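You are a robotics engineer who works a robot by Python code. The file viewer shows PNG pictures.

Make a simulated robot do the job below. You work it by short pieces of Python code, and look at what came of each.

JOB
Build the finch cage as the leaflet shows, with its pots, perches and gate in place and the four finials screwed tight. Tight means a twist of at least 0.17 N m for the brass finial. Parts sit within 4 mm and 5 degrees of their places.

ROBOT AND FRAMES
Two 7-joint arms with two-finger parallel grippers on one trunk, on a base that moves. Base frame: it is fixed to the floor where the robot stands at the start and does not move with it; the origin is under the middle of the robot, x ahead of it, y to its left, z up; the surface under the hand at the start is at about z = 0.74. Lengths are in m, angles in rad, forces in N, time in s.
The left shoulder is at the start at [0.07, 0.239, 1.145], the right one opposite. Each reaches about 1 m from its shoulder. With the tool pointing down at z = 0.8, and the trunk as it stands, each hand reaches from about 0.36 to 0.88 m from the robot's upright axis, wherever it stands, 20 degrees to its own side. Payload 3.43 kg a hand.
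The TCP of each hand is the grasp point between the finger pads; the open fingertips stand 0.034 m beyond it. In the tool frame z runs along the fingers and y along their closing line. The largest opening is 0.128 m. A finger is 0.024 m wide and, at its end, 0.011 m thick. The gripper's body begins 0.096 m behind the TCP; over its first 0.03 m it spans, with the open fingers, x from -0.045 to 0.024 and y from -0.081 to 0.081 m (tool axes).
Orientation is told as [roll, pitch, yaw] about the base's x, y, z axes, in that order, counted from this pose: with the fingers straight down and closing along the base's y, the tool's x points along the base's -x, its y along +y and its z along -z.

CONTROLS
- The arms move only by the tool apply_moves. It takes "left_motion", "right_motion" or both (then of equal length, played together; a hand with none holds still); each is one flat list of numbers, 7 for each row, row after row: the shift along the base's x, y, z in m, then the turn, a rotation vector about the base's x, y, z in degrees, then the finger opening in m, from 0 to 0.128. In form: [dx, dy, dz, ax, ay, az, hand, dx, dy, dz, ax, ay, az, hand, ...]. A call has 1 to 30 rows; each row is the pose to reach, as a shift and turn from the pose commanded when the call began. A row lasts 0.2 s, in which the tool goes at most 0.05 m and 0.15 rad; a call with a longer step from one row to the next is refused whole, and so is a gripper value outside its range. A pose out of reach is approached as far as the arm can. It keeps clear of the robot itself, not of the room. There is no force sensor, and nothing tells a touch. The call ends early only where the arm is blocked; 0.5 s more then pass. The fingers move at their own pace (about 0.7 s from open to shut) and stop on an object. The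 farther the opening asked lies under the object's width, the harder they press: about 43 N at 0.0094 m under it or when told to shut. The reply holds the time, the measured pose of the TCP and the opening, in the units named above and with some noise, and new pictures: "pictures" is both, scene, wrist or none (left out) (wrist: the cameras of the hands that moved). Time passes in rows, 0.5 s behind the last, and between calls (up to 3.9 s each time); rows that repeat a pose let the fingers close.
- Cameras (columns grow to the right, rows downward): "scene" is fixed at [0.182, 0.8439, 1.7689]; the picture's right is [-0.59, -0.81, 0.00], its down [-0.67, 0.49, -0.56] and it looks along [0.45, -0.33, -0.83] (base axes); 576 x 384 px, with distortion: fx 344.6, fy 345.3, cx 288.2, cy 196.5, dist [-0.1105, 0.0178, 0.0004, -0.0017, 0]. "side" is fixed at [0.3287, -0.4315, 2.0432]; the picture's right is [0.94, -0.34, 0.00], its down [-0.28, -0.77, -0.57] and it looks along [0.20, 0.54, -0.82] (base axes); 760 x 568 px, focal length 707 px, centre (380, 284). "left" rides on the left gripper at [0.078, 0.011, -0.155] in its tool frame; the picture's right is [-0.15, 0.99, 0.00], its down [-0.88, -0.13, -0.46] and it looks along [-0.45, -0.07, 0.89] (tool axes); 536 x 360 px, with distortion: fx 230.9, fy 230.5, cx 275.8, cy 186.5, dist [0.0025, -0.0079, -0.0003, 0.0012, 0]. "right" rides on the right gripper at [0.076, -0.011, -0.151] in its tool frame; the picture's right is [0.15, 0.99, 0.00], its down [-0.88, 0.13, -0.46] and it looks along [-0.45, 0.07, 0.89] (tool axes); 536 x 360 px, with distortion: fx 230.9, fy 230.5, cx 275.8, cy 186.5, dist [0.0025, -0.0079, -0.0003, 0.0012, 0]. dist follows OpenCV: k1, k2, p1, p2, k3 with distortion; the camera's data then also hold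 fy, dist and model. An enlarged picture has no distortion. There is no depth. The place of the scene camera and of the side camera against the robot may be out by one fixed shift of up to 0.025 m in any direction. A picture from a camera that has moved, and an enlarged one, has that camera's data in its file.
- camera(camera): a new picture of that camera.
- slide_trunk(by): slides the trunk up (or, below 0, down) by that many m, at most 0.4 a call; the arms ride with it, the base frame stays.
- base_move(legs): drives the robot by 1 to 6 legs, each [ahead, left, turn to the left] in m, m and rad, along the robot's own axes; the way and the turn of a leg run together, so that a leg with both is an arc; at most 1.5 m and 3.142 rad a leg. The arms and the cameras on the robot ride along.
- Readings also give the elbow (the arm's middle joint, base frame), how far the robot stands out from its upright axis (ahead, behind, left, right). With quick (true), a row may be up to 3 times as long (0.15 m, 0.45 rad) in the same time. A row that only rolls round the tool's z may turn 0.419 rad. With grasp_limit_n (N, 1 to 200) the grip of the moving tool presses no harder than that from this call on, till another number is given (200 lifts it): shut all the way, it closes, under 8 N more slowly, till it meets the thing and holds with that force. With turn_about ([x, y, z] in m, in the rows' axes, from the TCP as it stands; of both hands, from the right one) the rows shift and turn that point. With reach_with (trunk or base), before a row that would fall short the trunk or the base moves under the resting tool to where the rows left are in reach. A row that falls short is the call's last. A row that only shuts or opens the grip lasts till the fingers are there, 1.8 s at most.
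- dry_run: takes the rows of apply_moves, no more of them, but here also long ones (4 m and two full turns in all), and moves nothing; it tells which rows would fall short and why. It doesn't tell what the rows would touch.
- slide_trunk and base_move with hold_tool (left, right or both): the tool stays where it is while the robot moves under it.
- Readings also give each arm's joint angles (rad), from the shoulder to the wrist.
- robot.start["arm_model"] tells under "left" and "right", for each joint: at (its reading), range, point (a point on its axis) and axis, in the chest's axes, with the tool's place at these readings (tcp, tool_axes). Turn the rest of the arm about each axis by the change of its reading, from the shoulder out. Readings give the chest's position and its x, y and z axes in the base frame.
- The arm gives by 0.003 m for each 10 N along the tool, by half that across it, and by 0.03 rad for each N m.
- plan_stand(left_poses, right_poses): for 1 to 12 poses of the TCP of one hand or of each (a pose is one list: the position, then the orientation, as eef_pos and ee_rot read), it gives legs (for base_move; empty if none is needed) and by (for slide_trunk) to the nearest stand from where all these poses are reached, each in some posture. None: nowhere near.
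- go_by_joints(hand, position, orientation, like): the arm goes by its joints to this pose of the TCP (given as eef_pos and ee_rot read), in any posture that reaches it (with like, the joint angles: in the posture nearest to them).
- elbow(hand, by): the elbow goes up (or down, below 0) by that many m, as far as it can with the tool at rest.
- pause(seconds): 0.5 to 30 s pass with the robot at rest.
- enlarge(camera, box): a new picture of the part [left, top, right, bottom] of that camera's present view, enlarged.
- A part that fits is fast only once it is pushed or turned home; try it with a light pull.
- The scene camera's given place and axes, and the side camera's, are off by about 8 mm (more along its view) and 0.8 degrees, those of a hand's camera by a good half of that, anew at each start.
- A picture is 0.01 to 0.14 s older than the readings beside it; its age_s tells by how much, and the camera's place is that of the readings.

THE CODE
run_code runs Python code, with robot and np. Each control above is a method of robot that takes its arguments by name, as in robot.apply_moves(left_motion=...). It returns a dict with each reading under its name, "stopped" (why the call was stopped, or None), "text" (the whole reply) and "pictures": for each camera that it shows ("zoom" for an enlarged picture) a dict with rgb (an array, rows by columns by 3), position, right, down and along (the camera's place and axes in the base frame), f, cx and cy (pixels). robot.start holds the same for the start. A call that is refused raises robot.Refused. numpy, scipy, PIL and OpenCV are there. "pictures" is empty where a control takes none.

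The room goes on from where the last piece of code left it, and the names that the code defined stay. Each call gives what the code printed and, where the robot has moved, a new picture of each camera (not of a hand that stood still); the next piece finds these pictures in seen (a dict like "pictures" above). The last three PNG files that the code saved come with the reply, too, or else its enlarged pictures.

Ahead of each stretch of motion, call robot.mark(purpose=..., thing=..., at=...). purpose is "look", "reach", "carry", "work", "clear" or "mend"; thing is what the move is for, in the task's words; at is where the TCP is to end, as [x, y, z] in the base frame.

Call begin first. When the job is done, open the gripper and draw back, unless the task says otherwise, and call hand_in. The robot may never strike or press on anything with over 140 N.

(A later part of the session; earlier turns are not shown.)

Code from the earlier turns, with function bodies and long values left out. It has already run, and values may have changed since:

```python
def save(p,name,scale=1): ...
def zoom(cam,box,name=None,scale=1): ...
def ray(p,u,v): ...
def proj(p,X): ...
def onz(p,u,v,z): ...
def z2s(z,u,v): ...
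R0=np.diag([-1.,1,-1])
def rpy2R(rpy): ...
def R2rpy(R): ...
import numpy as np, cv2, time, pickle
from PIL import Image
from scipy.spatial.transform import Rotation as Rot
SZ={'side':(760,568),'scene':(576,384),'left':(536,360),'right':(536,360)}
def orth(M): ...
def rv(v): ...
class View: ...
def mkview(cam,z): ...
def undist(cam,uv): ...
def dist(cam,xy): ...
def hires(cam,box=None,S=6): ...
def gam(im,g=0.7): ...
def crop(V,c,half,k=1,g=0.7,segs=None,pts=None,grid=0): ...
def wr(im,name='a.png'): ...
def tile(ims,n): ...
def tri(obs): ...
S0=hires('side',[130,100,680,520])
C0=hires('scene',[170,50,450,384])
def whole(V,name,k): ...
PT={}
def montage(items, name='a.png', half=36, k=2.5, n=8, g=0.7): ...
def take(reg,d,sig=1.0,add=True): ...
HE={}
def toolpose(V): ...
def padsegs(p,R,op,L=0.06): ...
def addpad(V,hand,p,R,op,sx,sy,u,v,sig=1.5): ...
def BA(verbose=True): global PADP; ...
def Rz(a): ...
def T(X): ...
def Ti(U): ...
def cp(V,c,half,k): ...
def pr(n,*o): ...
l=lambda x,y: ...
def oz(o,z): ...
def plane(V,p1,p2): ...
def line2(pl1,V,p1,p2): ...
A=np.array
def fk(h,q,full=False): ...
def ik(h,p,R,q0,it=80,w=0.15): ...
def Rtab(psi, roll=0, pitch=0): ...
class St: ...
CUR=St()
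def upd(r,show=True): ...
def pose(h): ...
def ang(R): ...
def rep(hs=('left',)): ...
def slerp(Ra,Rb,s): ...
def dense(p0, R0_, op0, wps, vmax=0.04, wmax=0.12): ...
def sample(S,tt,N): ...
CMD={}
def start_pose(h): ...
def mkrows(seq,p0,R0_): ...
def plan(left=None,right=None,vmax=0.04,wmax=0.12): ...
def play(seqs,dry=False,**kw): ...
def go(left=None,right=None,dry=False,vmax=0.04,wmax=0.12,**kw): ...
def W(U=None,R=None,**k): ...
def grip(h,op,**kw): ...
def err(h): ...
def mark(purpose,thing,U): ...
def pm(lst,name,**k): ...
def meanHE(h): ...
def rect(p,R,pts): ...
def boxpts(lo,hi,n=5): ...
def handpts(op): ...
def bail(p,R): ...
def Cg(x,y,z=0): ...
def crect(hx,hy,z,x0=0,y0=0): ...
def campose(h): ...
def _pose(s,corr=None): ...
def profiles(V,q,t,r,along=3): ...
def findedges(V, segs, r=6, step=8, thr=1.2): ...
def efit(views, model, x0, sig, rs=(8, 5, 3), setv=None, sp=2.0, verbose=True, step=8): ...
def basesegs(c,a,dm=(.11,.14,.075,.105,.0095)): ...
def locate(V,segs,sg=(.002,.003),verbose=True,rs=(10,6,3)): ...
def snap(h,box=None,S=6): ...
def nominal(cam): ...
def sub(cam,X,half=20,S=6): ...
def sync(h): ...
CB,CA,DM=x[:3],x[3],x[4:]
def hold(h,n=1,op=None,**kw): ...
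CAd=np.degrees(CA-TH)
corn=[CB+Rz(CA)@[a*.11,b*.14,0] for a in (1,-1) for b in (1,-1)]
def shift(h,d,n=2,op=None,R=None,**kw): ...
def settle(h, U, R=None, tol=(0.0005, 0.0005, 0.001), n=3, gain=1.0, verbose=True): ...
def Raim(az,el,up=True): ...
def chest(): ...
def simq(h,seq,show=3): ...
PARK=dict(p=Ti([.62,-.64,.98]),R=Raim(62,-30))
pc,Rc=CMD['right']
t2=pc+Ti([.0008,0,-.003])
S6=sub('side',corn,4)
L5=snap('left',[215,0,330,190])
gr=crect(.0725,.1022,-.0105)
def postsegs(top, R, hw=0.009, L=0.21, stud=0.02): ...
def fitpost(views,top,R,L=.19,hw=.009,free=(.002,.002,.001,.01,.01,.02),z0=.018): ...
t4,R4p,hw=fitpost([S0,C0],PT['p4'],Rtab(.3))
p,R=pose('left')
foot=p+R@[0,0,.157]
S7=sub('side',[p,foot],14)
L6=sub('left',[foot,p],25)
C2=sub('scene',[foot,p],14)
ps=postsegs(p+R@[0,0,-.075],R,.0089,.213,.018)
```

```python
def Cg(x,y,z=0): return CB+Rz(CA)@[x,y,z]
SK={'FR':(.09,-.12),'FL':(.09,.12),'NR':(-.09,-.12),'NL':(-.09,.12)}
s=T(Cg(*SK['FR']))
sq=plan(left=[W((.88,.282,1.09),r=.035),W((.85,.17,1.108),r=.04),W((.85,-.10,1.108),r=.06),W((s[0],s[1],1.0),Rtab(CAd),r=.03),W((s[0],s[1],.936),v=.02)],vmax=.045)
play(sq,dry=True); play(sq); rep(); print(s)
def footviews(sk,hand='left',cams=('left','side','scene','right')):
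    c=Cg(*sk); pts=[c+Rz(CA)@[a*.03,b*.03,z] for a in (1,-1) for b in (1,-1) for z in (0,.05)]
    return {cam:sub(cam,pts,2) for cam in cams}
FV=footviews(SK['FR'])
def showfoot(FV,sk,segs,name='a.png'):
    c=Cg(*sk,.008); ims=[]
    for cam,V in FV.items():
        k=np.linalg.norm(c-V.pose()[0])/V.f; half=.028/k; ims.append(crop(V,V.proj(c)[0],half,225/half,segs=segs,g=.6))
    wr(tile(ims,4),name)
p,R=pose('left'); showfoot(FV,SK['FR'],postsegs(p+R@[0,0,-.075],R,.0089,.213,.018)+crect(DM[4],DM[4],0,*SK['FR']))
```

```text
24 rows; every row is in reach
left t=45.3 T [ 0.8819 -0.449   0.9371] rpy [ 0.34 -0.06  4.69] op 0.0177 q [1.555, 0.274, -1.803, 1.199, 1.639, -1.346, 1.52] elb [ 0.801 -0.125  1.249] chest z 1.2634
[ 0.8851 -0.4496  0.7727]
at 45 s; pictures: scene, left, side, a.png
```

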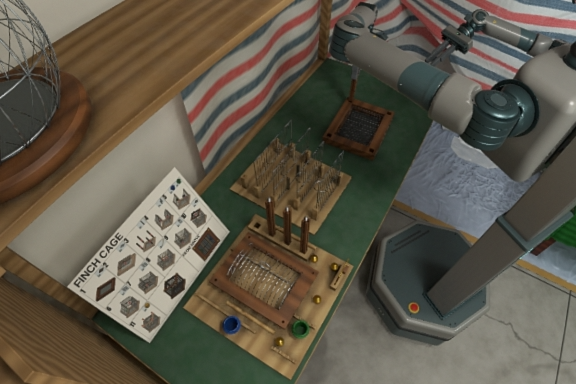

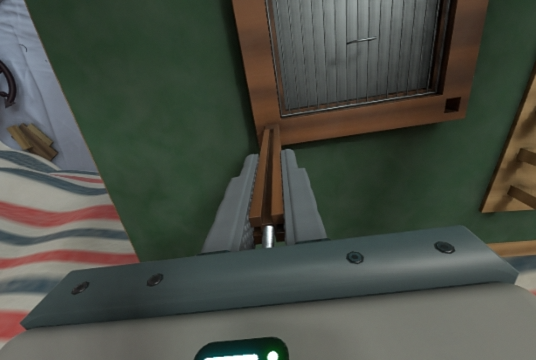

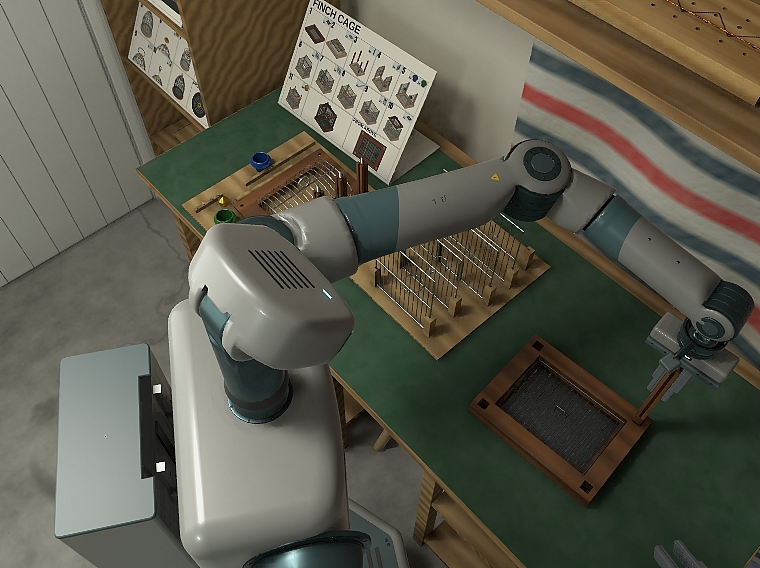

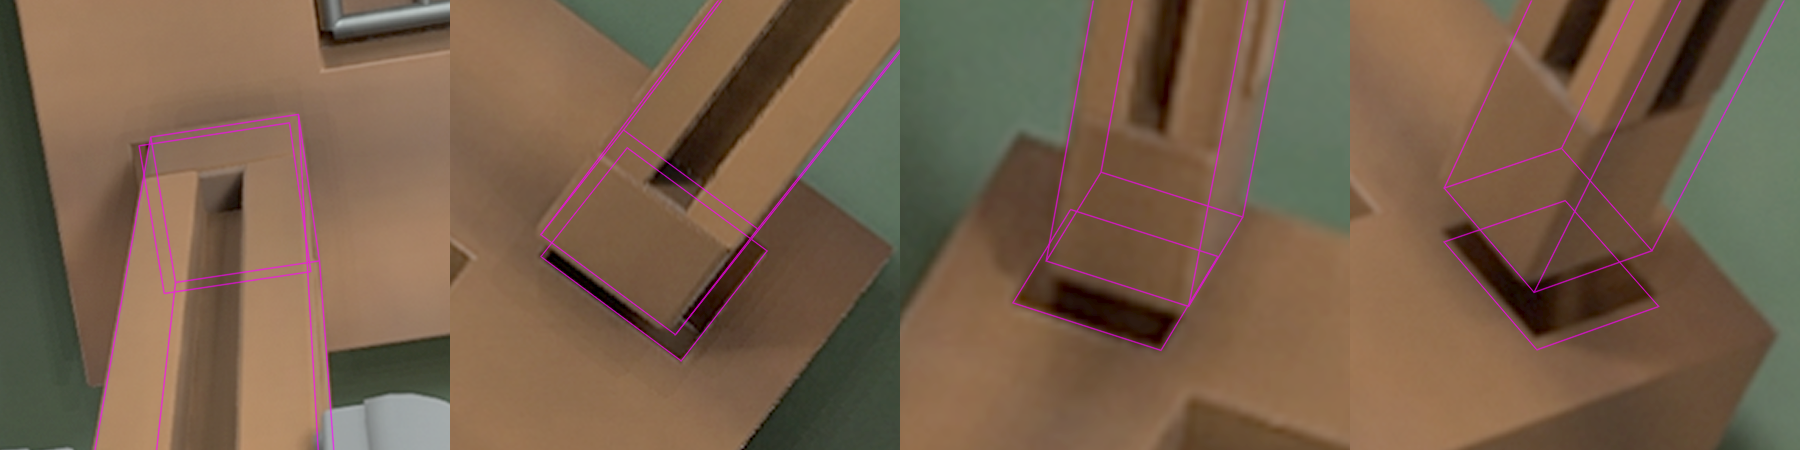

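```python
def cagepts(z=0,m=0): return [Cg(a*(.11+m),b*(.14+m),z) for a in (1,-1) for b in (1,-1)]
def vis_post_segs(V,foot,Rm,hb,hw,top=.115,ht=None):
    # Rm: z up the post
    pc=V.pose()[0]; d=Rm.T@(foot-pc); S4_=[(1,1),(1,-1),(-1,-1),(-1,1)]; out=[]; ht=hb if ht is None else ht
    an=[(d[0]*(b*hw+d[1])-d[1]*(a*hw+d[0]))/np.hypot(a*hw+d[0],b*hw+d[1]) for a,b in S4_]
    for i in (int(np.argmin(an)),int(np.argmax(an))):
        a,b=S4_[i]; out+=[(foot+Rm@[a*hw,b*hw,.023],foot+Rm@[a*hw,b*hw,top]),(foot+Rm@[a*hb,b*hb,.001],foot+Rm@[a*ht,b*ht,.018])]
    return out
def foot_model(V,foot,Rm,hb,hw,faces,top=.115):
    out=vis_post_segs(V,foot,Rm,hb,hw,top)
    for a,b in faces:
        c=A([a,b,0])*hb; t=A([-b,a,0])*hb; out.append((foot+Rm@(c-t),foot+Rm@(c+t)))
    return out
HB,HW=.0085,.0088
def measure_post(sk,Lf=.1565,cams=('left','side','scene','right'),show=True,fitw=False):
    global HB,HW
    p,R=pose('left'); f0=p+R@[0,0,Lf]; Rm0=R@R0.T@Rz(0); c=Cg(*sk)
    near=[c+Rz(CA)@[a*.035,b*.035,0] for a in (1,-1) for b in (1,-1)]+[p+R@[0,0,.034]]
    VS={}
    for cam in cams:
        VS[cam]=snap('left',[195,0,365,190]) if cam=='left' else sub(cam,near+([Cg(0,0)] if cam!='right' else cagepts()),3)
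        V=VS[cam]; locate(V,basesegs(CB,CA,DM),(.001,.0015) if cam in HE else (.0005,.0005),False)
    fc={}
    for cam,V in VS.items():
        d=Rm0.T@(V.pose()[0]-f0); fc[cam]=[(a,b) for a,b in ((1,0),(-1,0),(0,1),(0,-1)) if a*d[0]+b*d[1]>.02]
    w=.0004 if fitw else 1e-6
    model=lambda x,V:foot_model(V,f0+x[:3],rv(x[3:6])@Rm0,x[6],x[7],fc[V.cam])
    x,sd=efit(list(VS.values()),model,[0,0,0,0,0,0,HB,HW],[.0015,.0015,.0015,.01,.01,.005,w,w],rs=(7,4,3),step=5)
    if fitw: HB,HW=x[6:8]; print('HB,HW',x[6:8]*1000)
    foot=f0+x[:3]; Rm=rv(x[3:6])@Rm0; off=Rz(CA).T@(foot-c); tl=Rot.from_matrix(Rz(CA).T@Rm).as_rotvec()
    print('  foot-socket (cage mm)',(off*1000).round(2),'lean deg',np.degrees(tl).round(2),'| vs readings',(T(x[:3])*1000).round(2),'sd',(sd[:3]*1000).round(2))
    if show:
        ims=[]
        for cam,V in VS.items():
            cc=Cg(*sk,.008); k=np.linalg.norm(cc-V.pose()[0])/V.f; half=.022/k; ims.append(crop(V,V.proj(cc)[0],half,175/half,segs=model(x,V)+crect(DM[4],DM[4],0,*sk),g=.6))
        wr(tile(ims,4))
    return foot,Rm,off,tl
foot,Rm,off,tl=measure_post(SK['FR'],fitw=True)
```

```text
efit n,med|e|,inl: [('left', 64, 0.3, 0.98), ('side', 79, 0.5, 0.92), ('scene', 57, 0.22, 0.77), ('right', 123, 0.21, 0.9)]
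HB,HW [8.7511 8.8856]
  foot-socket (cage mm) [-3.2   2.47  7.24] lean deg [ 0.26 -0.    0.17] | vs readings [-0.24  0.68 -0.7 ] sd [0.14 0.13 0.38]
at 45 s; pictures: a.png
```

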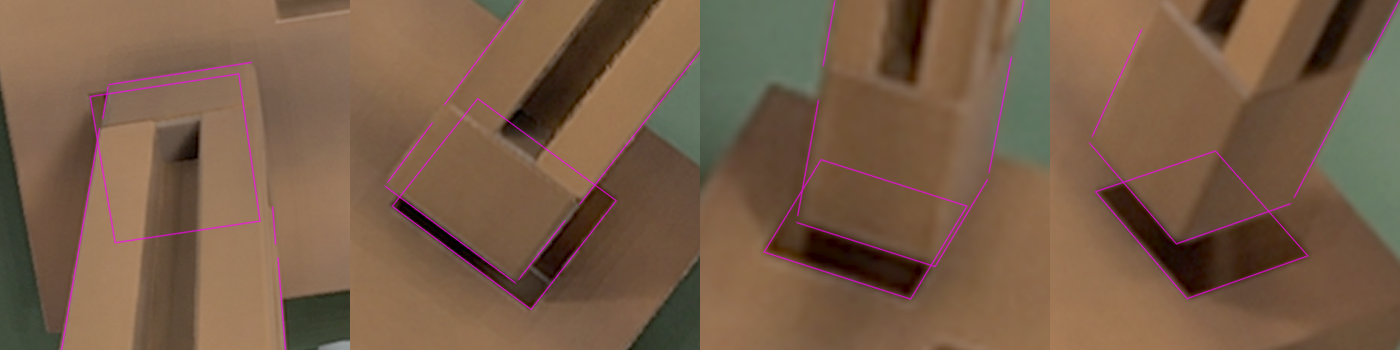

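```python
def attach(X,Rm=None,h='left'):
    p,R=pose(h); return R.T@(X-p),(None if Rm is None else R.T@Rm)
def where(loc,h='left'):
    p,R=pose(h); return p+R@loc
def cg(X,sk=(0,0)): return Rz(CA).T@(X-Cg(*sk))
def cshift(d,n=1,dR=None,about=None,h='left',op=None,**kw):
    pc,Rc=CMD[h]; D=Rz(CA)@A(d,float); o=CUR.op[h] if op is None else op; seq=[]
    for i in range(n):
        s=(i+1)/n; Ri=np.eye(3) if dR is None else rv(s*Rz(CA)@A(dR,float)); ab=np.zeros(3) if about is None else Rc@about
        seq.append((pc+s*D+ab-Ri@ab,Ri@Rc,o))
    return play({h:seq},**kw)
fl,Rl_=attach(foot,Rm); sk=SK['FR']
def lean(Rl_,k=0): return Rot.from_matrix(Rz(CA+k*np.pi/2).T@pose('left')[1]@Rl_).as_rotvec()
def sink(fl,sk,zs,g=0.9):
    for z in zs:
        o=cg(where(fl),sk); cshift((-o[0]*g,-o[1]*g,z-o[2])); print('   ->',(cg(where(fl),sk)*1000).round(2),np.degrees(lean(Rl_)).round(2))
sink(fl,sk,(.0045,.0025))
```

```text
-> [-1.67 -0.52  4.05] [0.32 0.17 0.05]
   -> [-0.22  2.78  3.05] [0.32 0.17 0.05]
at 46 s; pictures: scene, left, side
```

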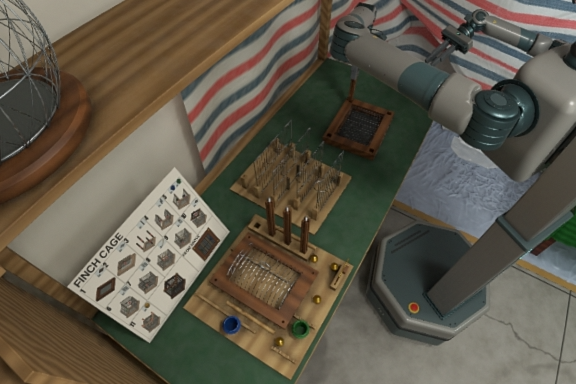

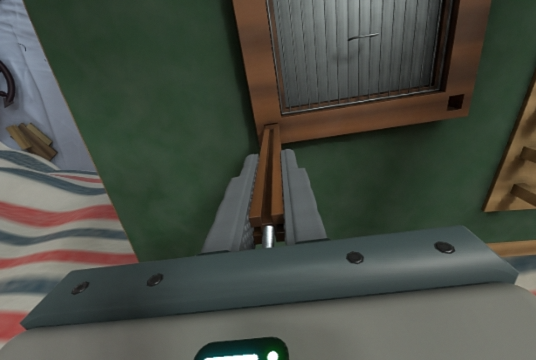

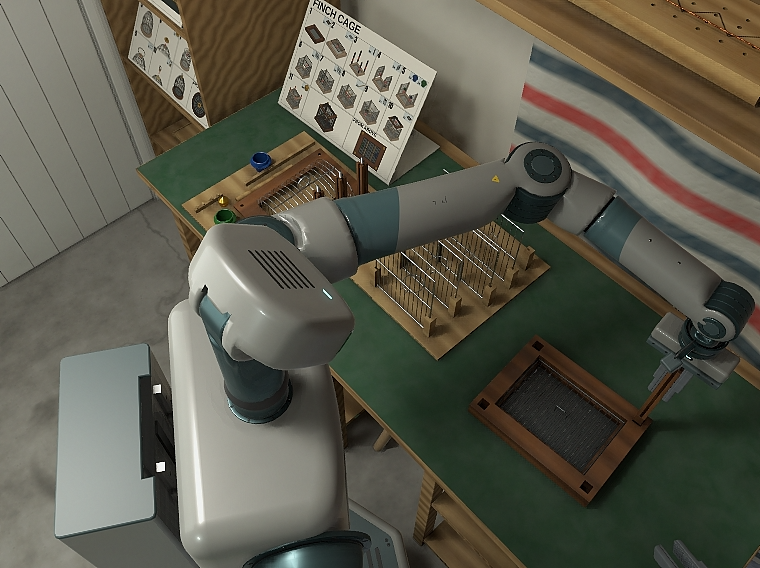

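```python
def status():
    r=CUR.r; print('t',r['time'],(cg(where(fl),sk)*1000).round(2),np.degrees(lean(Rl_)).round(2),'chest',r['chest position'],r['chest axes'][2],r['robot x, y, heading'],'R',T(r['right_eef_pos']),r['left_joint angles'])
status()
for i in range(3): upd(robot.pause(seconds=0.5)); status()
foot,Rm,off,tl=measure_post(sk)
```

```text
t 46.4 [-0.22  2.78  3.05] [0.32 0.17 0.05] chest [0.266, -0.0707, 1.2634] [0.0044, -0.0017, 1.0] [0.2641, -0.0693, -0.132] R [ 0.6196 -0.6366  0.9833] [1.548, 0.271, -1.801, 1.18, 1.639, -1.346, 1.506]
t 46.9 [-0.18  2.87  3.05] [0.32 0.17 0.05] chest [0.2659, -0.0707, 1.2634] [0.0044, -0.0018, 1.0] [0.2641, -0.0693, -0.132] R [ 0.6196 -0.6366  0.9834] [1.548, 0.271, -1.801, 1.18, 1.639, -1.346, 1.506]
t 47.4 [-0.18  2.87  3.05] [0.32 0.17 0.05] chest [0.2659, -0.0707, 1.2634] [0.0044, -0.0018, 1.0] [0.2641, -0.0693, -0.132] R [ 0.6196 -0.6366  0.9834] [1.548, 0.271, -1.801, 1.18, 1.639, -1.346, 1.506]
t 47.9 [-0.18  2.87  3.05] [0.32 0.17 0.05] chest [0.2659, -0.0707, 1.2634] [0.0044, -0.0018, 1.0] [0.2641, -0.0693, -0.132] R [ 0.6196 -0.6366  0.9834] [1.548, 0.271, -1.801, 1.18, 1.639, -1.346, 1.506]
  efit n,med|e|,inl: [('left', 64, 0.26, 1.0), ('side', 81, 0.44, 0.9), ('scene', 57, 0.25, 0.79), ('right', 120, 0.24, 0.93)]
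  foot-socket (cage mm) [0.38 1.66 3.97] lean deg [0.3  0.08 0.05] | vs readings [ 0.42 -0.48  0.22] sd [0.15 0.12 0.36]
at 48 s; pictures: scene, side, a.png
```

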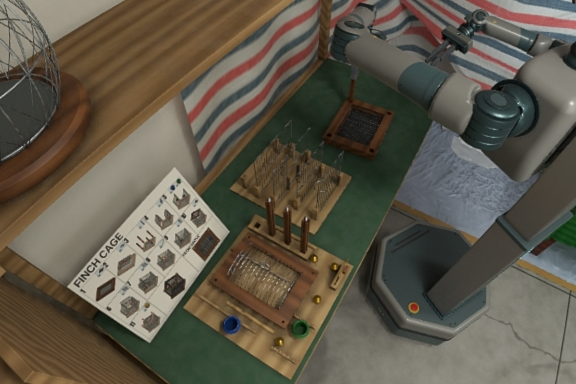

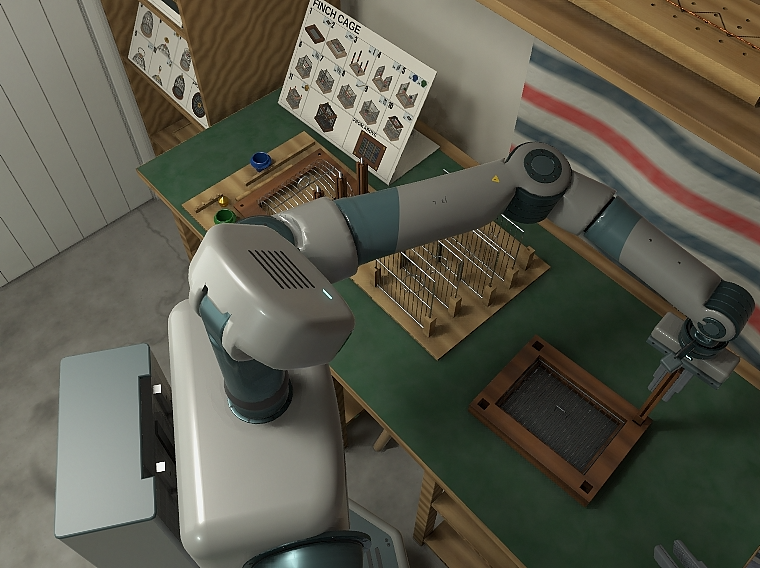

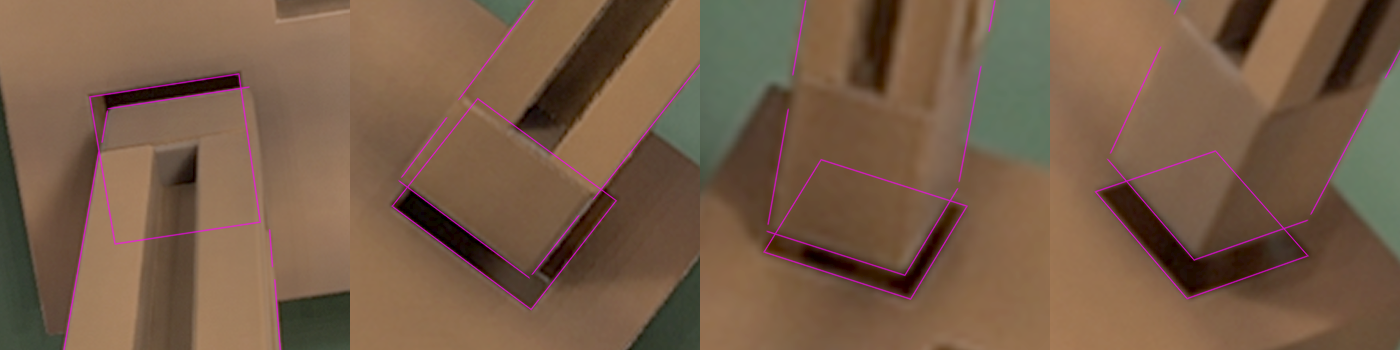

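```python
fl,Rl_=attach(foot,Rm)
pc,Rc=CMD['left']; D=lambda *d: Rz(CA)@A(d)
play({'left':[(pc+D(-.0004,-.0016,-.0015),Rc,0),(pc+D(-.0004,-.0016,-.003),Rc,0),(pc+D(-.0004,-.0016,-.005),Rc,0),(pc+D(-.0004,-.0016,-.007),Rc,0)]}); status()
foot,Rm,off,tl=measure_post(sk)
```

```text
t 49.3 [ 1.77 -2.15  0.67] [0.53 0.02 0.22] chest [0.2644, -0.0716, 1.263] [0.0035, -0.0017, 1.0] [0.2641, -0.0693, -0.132] R [ 0.6191 -0.6363  0.9835] [1.538, 0.253, -1.799, 1.145, 1.639, -1.351, 1.491]
  efit n,med|e|,inl: [('left', 64, 0.33, 1.0), ('side', 83, 0.39, 0.92), ('scene', 56, 0.24, 0.75), ('right', 119, 0.2, 0.92)]
  foot-socket (cage mm) [ 1.53 -1.27  0.53] lean deg [0.62 0.16 0.24] | vs readings [0.11 0.37 0.07] sd [0.15 0.12 0.34]
at 49 s; pictures: scene, left, side, a.png
```

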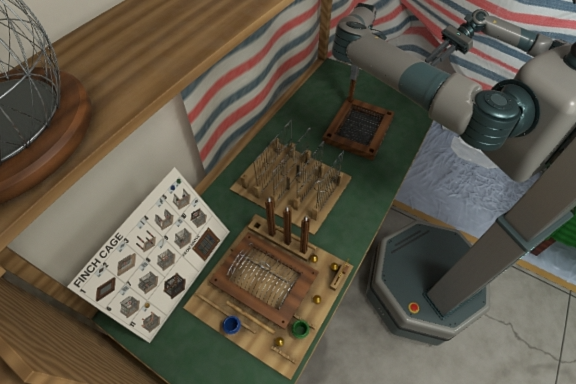

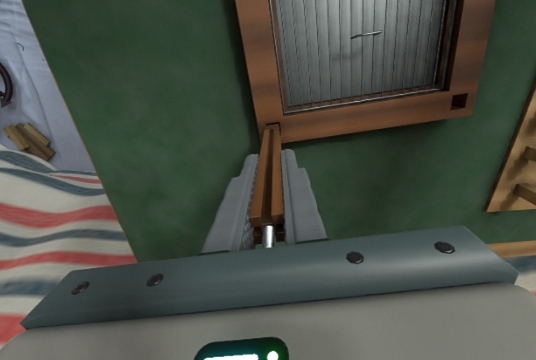

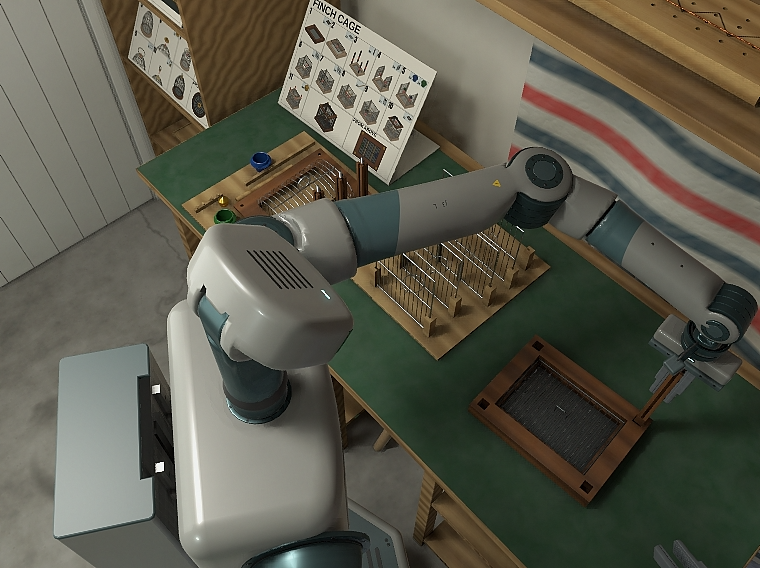

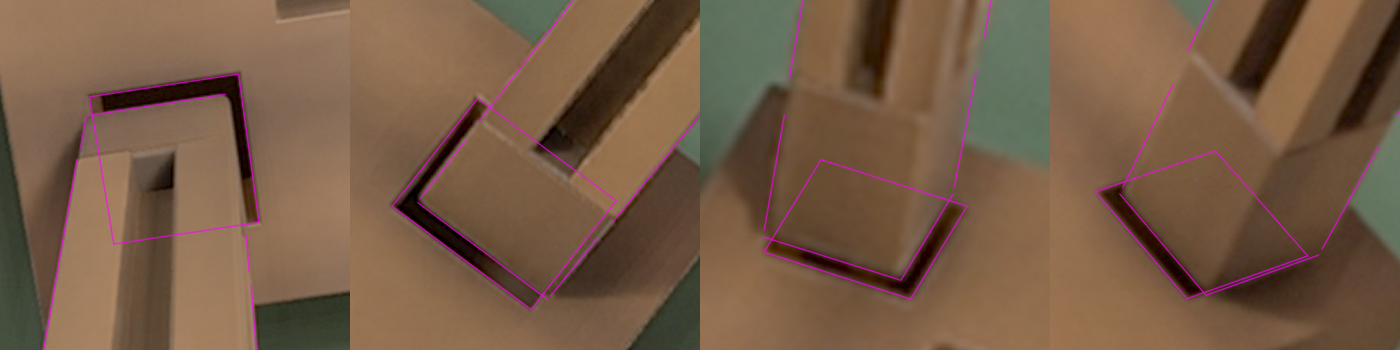

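```python
fl,Rl_=attach(foot,Rm)
def about_seq(steps,loc,h='left',op=None,base=None):
    # steps: (shift in cage axes [mm], turn in cage axes [deg]) about the tool-fixed point loc, from the commanded pose
    pc,Rc=CMD[h] if base is None else base; ab=Rc@loc; o=CUR.op[h] if op is None else op; seq=[]
    for d,r in steps:
        Ri=rv(Rz(CA)@np.radians(r)); seq.append((pc+Rz(CA)@A(d,float)/1000+ab-Ri@ab,Ri@Rc,o))
    return {h:seq}
B0=CMD['left']
play(about_seq([((0,0,.5),(-1.5,-1.3,0)),((-.5,.5,.5),(-2.9,-2.5,-.2)),((-1.5,1.4,.3),(-2.9,-2.5,-.2)),((-2.5,2.3,0),(-2.9,-2.5,-.2)),((-3.3,3,-.5),(-2.9,-2.5,-.2))],fl)); status()
foot,Rm,off,tl=measure_post(sk)
```

```text
t 50.5 [ 1.23 -1.91 -0.79] [-2.77 -2.98 -0.36] chest [0.2656, -0.0724, 1.2661] [0.0039, -0.0016, 1.0] [0.2642, -0.0693, -0.132] R [ 0.6195 -0.6365  0.9833] [1.553, 0.318, -1.826, 1.309, 1.564, -1.264, 1.599]
  efit n,med|e|,inl: [('left', 64, 0.2, 0.98), ('side', 71, 1.03, 0.49), ('scene', 55, 0.24, 0.71), ('right', 117, 0.31, 0.91)]
  foot-socket (cage mm) [ 2.08 -1.64 -1.5 ] lean deg [-2.76 -3.23 -0.3 ] | vs readings [ 0.94  0.72 -0.65] sd [0.16 0.11 0.51]
at 51 s; pictures: scene, left, side, a.png
```

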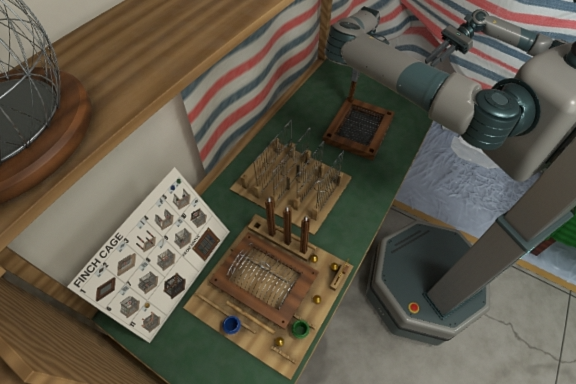

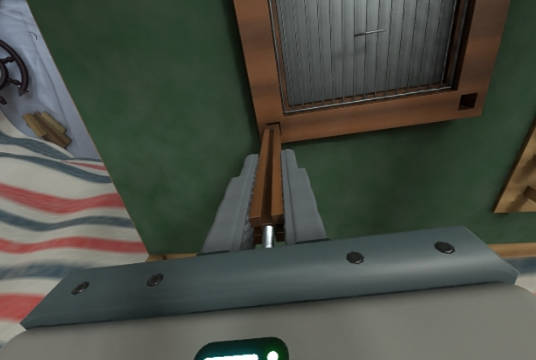

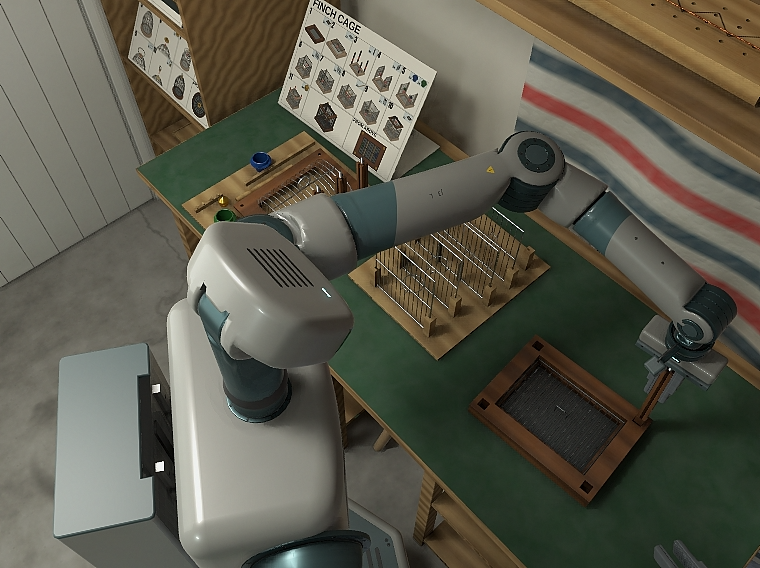

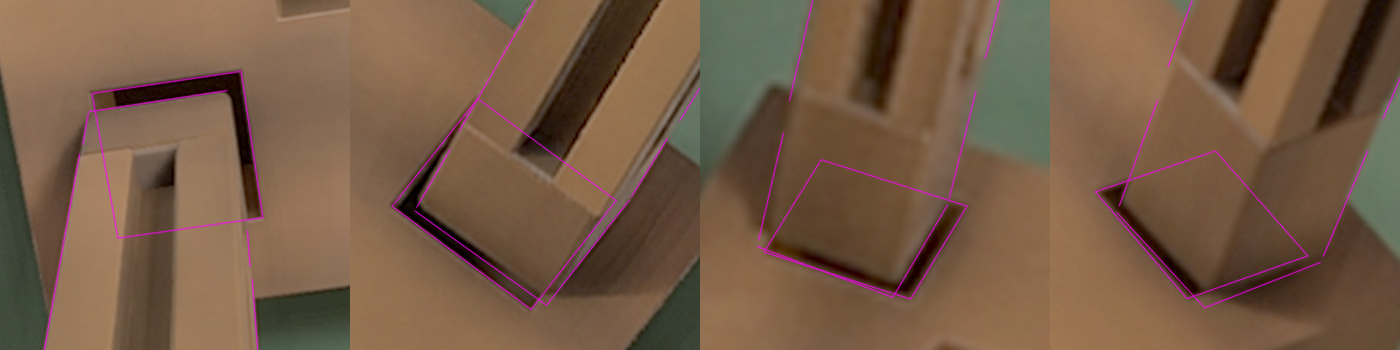

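```python
play(about_seq([((0,0,1),(0,0,0)),((0,0,2),(0,0,0)),((0,0,3),(0,0,0))],fl)); status()
foot,Rm,off,tl=measure_post(sk,Lf=.1555)
```

```text
t 51.5 [-0.8   0.68 -1.07] [-2.48 -2.64 -0.23] chest [0.2655, -0.0711, 1.2653] [0.0047, -0.0016, 1.0] [0.2642, -0.0693, -0.132] R [ 0.6199 -0.6366  0.9834] [1.553, 0.316, -1.826, 1.309, 1.567, -1.267, 1.599]
  efit n,med|e|,inl: [('left', 63, 0.29, 0.95), ('side', 77, 0.69, 0.84), ('scene', 55, 0.35, 0.73), ('right', 120, 0.25, 0.78)]
  foot-socket (cage mm) [-0.18  0.1  -0.36] lean deg [-2.54 -2.76 -0.15] | vs readings [ 0.82 -0.19 -0.22] sd [0.17 0.12 0.45]
at 52 s; pictures: scene, side, a.png
```

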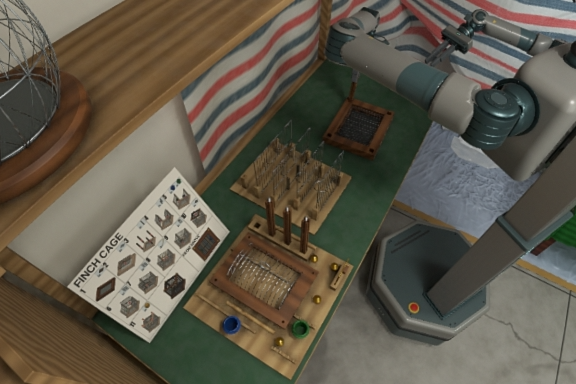

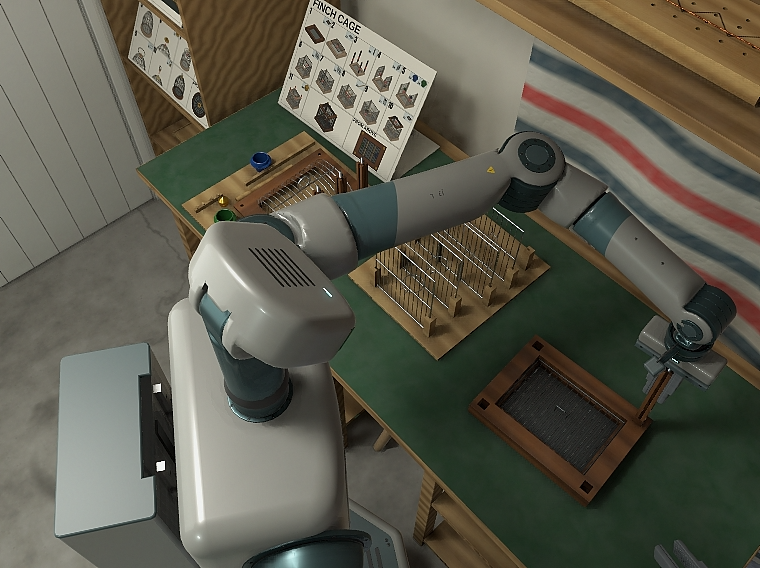

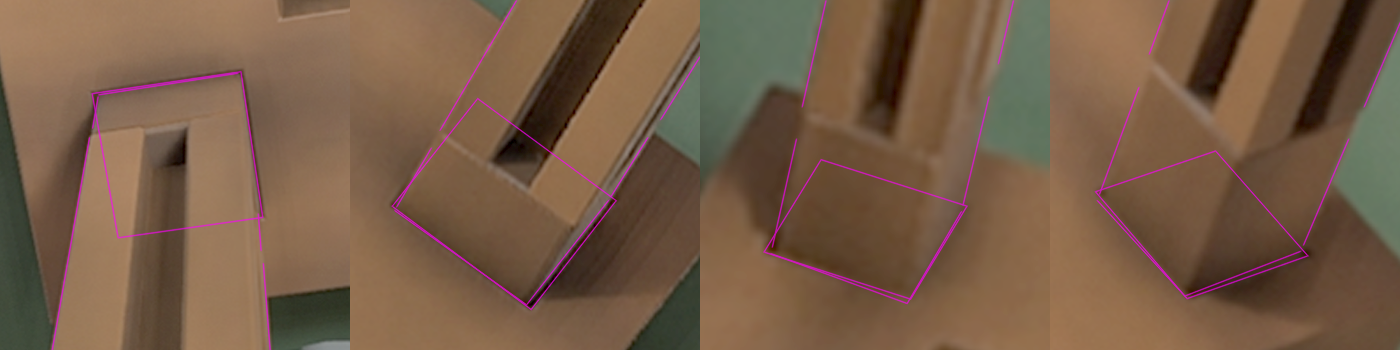

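```python
mark('work','post',(*T(Cg(*sk))[:2],.908))
play(about_seq([((0,0,-3),(0,0,0)),((.3,-.3,-6),(1,1.1,0)),((.8,-.8,-9),(2,2.2,.1)),((1.3,-1.3,-13),(2.5,2.7,.2)),((1.3,-1.3,-17),(2.5,2.7,.2)),((1.3,-1.3,-20),(2.5,2.7,.2))],fl)); status(); print(err('left'))
def lookpost(sk,name='a.png',z=.01):
    ims=[]
    for cam in ('left','side','scene','right'):
        cc=Cg(*sk,z); V=sub(cam,[cc],8); k=np.linalg.norm(cc-V.pose()[0])/V.f; half=.025/k; ims.append(crop(V,V.proj(cc)[0],half,150/half,g=.6))
    wr(tile(ims,4),name)
lookpost(sk)
```

```text
t 53.1 [ -0.98  -1.43 -20.59] [ 0.17  0.22 -0.16] chest [0.265, -0.071, 1.2654] [0.0043, -0.0016, 1.0] [0.2641, -0.0693, -0.132] R [ 0.6196 -0.6365  0.9834] [1.51, 0.257, -1.813, 1.15, 1.62, -1.311, 1.491]
(array([-3.19, -1.97,  1.29]), array([ 0.58, -0.04, -0.22]))
at 53 s; pictures: scene, left, side, a.png
```

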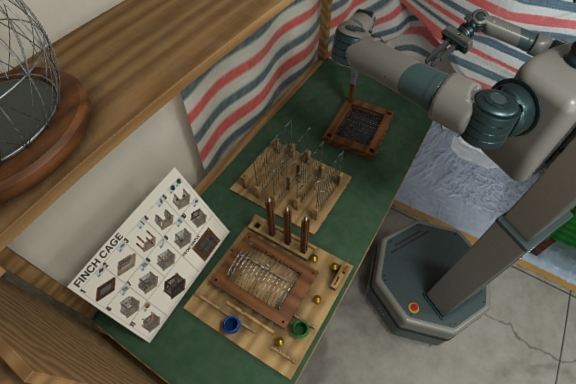

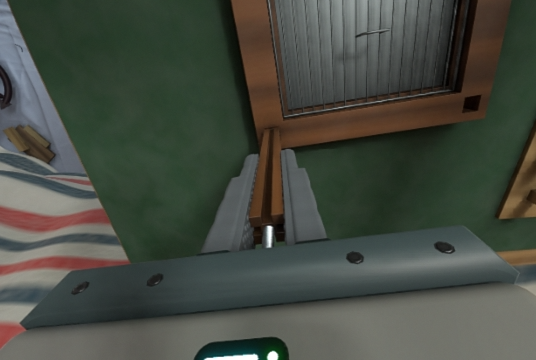

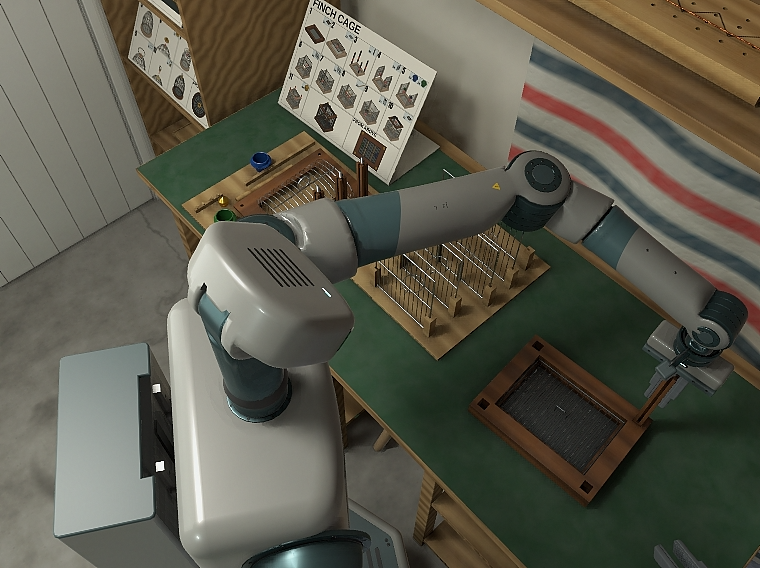

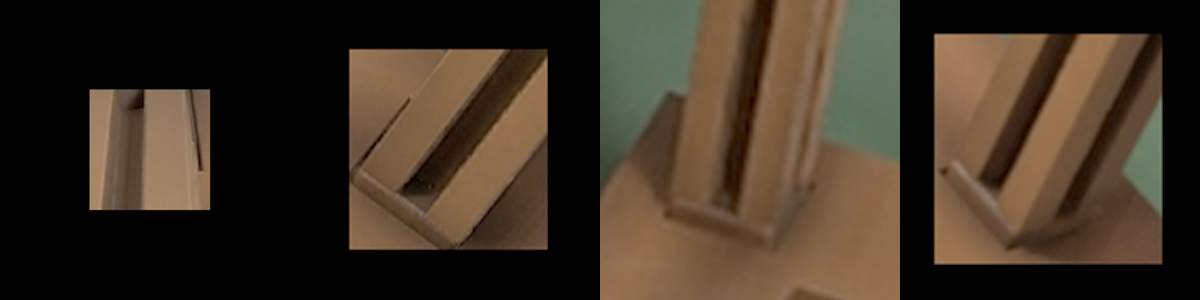

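```python
_hires=hires
def hires(cam,box=None,S=6):
    if box is not None:
        W_,H_=SZ[cam]; tw,th=int(W_/S),int(H_/S); l,t,r,b=box
        l,t,r,b=max(l,0),max(t,0),min(r,W_),min(b,H_)
        if r-l<tw: l=int(np.clip((l+r-tw)/2,0,W_-tw)); r=l+tw
        if b-t<th: t=int(np.clip((t+b-th)/2,0,H_-th)); b=t+th
        box=[l,t,r,b]
    return _hires(cam,box,S)
def status(): print('t',CUR.r['time'],(cg(where(fl),sk)*1000).round(2),np.degrees(lean(Rl_)).round(2),'err',err('left')[0],'op',CUR.r['left_opening'])
play(about_seq([((.5,.7,-3),(0,0,0)),((.5,.7,-6),(0,0,0)),((.5,.7,-9),(0,0,0))],fl)); status()
lookpost(sk)
```

```text
t 54.0 [  0.19  -0.32 -23.39] [ 0.05  0.22 -0.05] err [-2.58 -1.19  7.49] op 0.0177
at 54 s; pictures: scene, left, side, a.png
```

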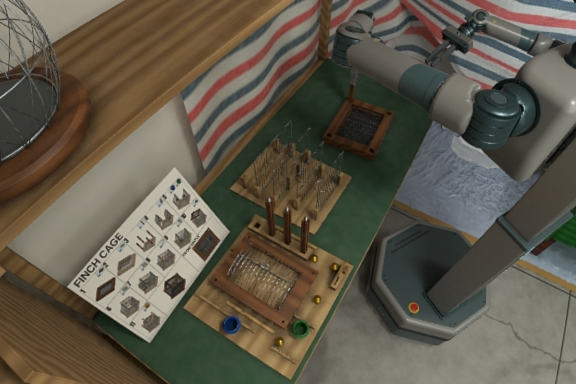

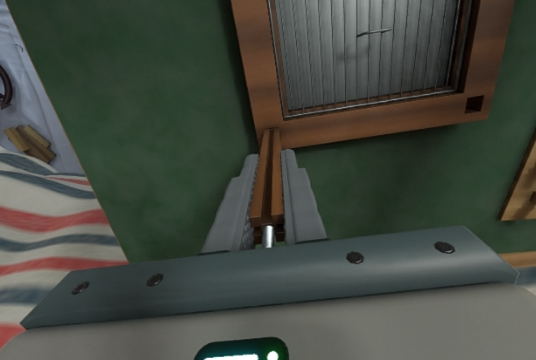

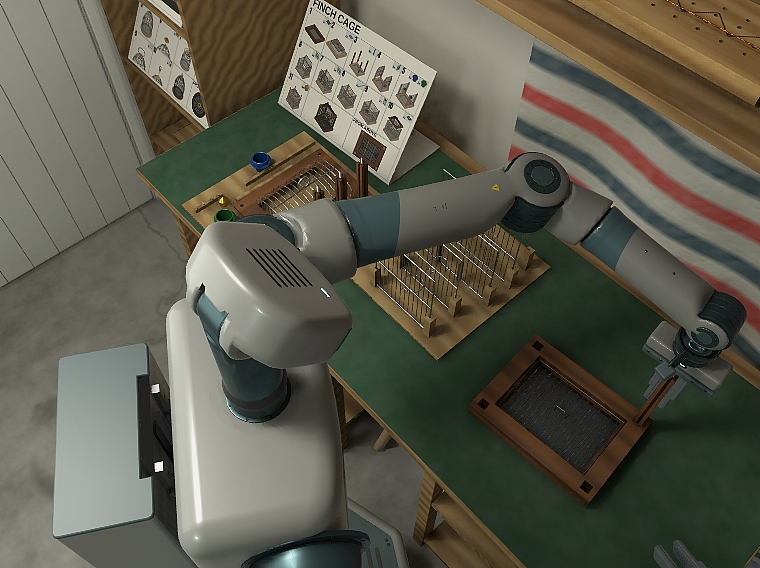

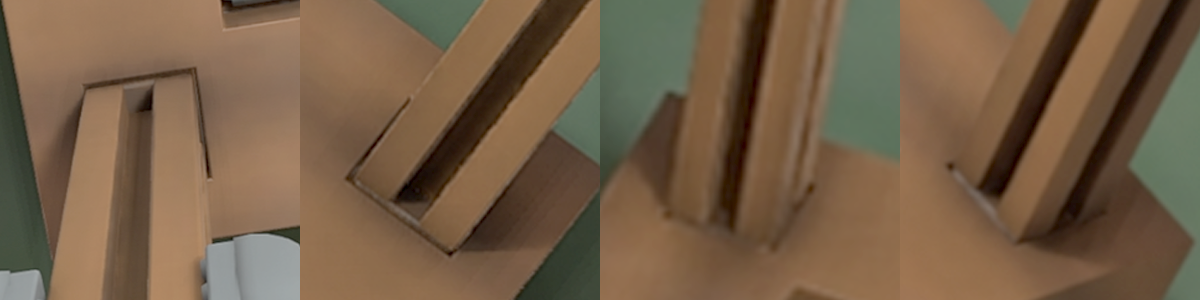

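```python
play(about_seq([((0,0,4),(0,0,0)),((0,0,8),(0,0,0)),((0,0,11),(0,0,0))],fl)); status()
lookpost(sk)
Sx=sub('side',cagepts(),4)
x,sd=efit([Sx],lambda x,V:[(CB+x[:3]+rv(x[3:])@(a-CB),CB+x[:3]+rv(x[3:])@(b-CB)) for a,b in basesegs(CB,CA,DM)],np.zeros(6),[.001,.001,.001,.005,.005,.005]); print(T(x[:3])*1000,np.degrees(T(x[3:])))
```

```text
t 55.2 [  0.5   -0.21 -18.39] [-0.24  0.11 -0.17] err [-2.65 -0.3   1.49] op 0.0177
  efit n,med|e|,inl: [('side', 550, 0.09, 0.99)]
[-0.059  -0.0511  0.119 ] [ 0.0155  0.05   -0.0017]
at 55 s; pictures: scene, left, side, a.png
```

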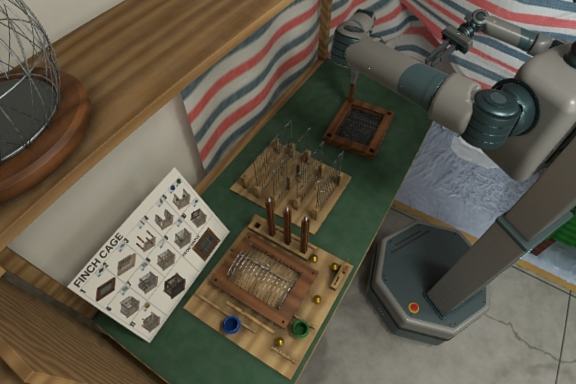

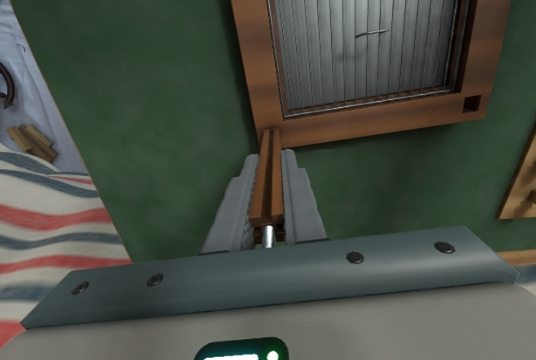

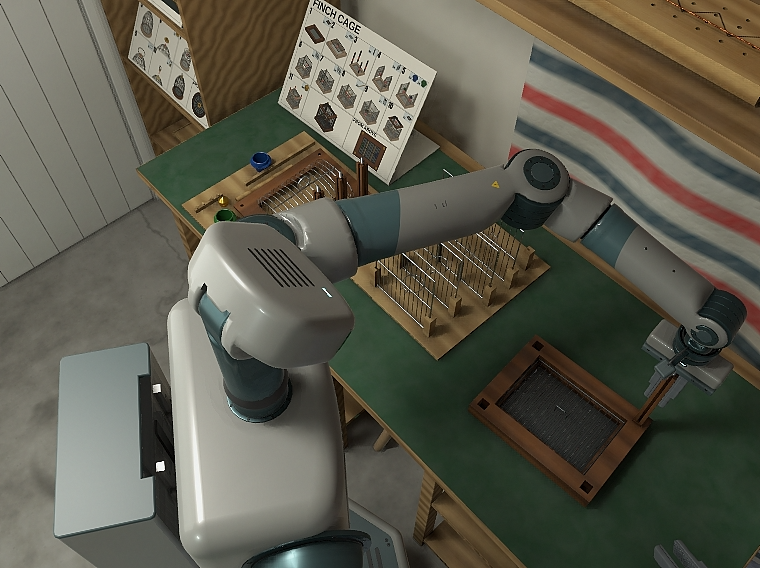

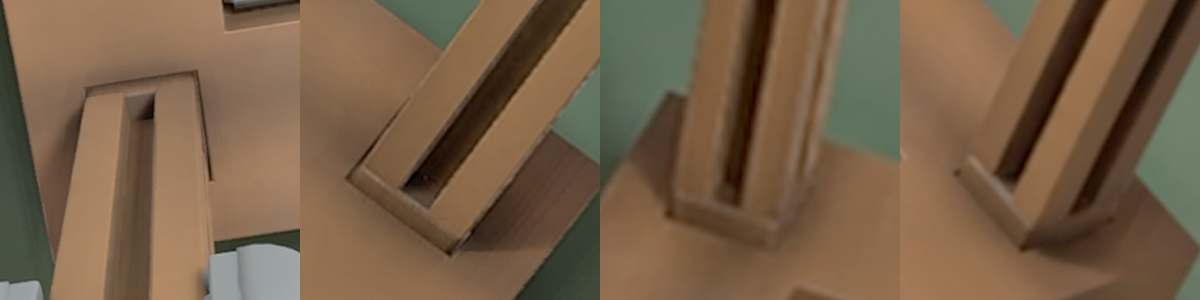

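```python
play(about_seq([((0,0,5),(0,0,0)),((0,0,10),(0,0,0)),((0,0,4),(0,0,0)),((0,0,-3),(0,0,0)),((0,0,-9),(0,0,0)),((0,0,-14),(0,0,0)),((0,0,-19),(0,0,0)),((0,0,-19),(0,0,0))],fl)); status()
lookpost(sk,'a.png'); a1=np.array(Image.open('a.png'))
L7=snap('left',[230,100,320,260]); 
```

```text
t 57.0 [  1.04  -0.26 -23.99] [-0.24  0.11 -0.05] err [-2.11 -0.3  14.89] op 0.0177
at 57 s; pictures: scene, left, side, a.png
```

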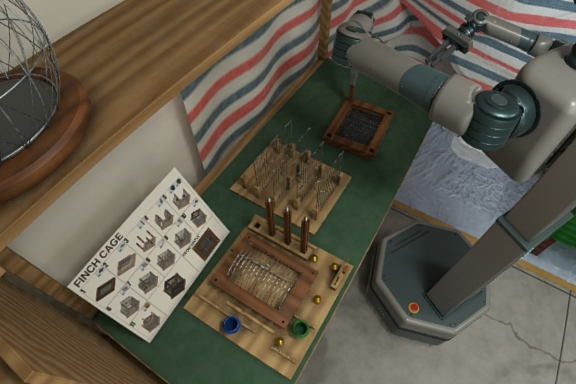

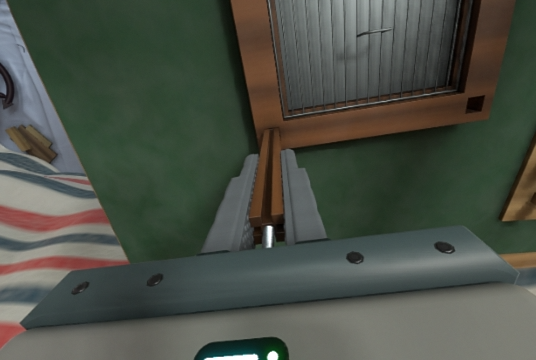

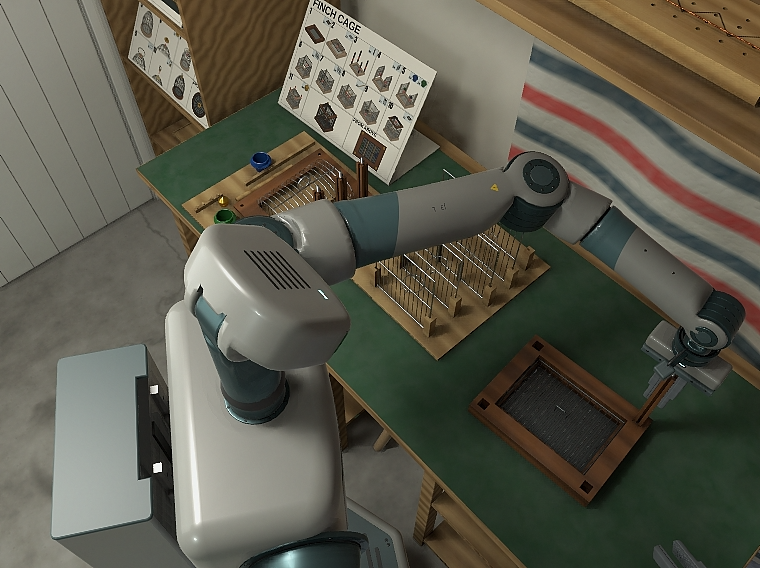

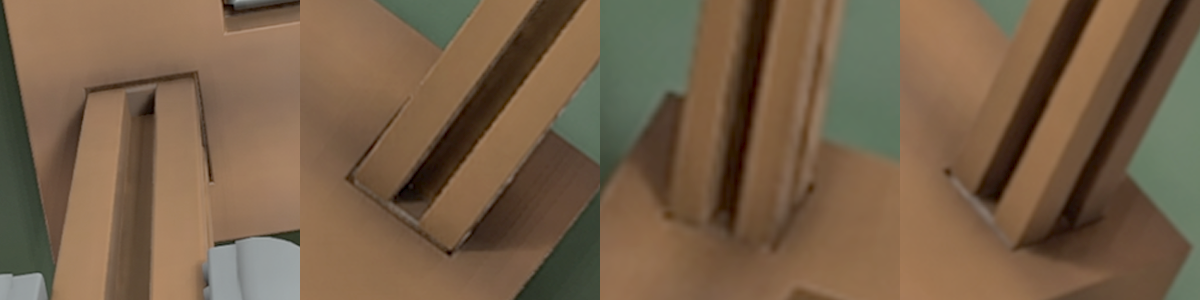

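```python
play(about_seq([((0,0,6),(0,0,0)),((0,0,12),(0,0,0)),((0,0,15),(0,0,0)),((0,0,17.5),(0,0,0))],fl)); status()
lookpost(sk)
```

```text
t 58.2 [ -0.21  -0.03 -20.29] [-0.12  0.22 -0.16] err [-3.04 -0.46  1.09] op 0.0177
at 58 s; pictures: scene, left, side, a.png
```

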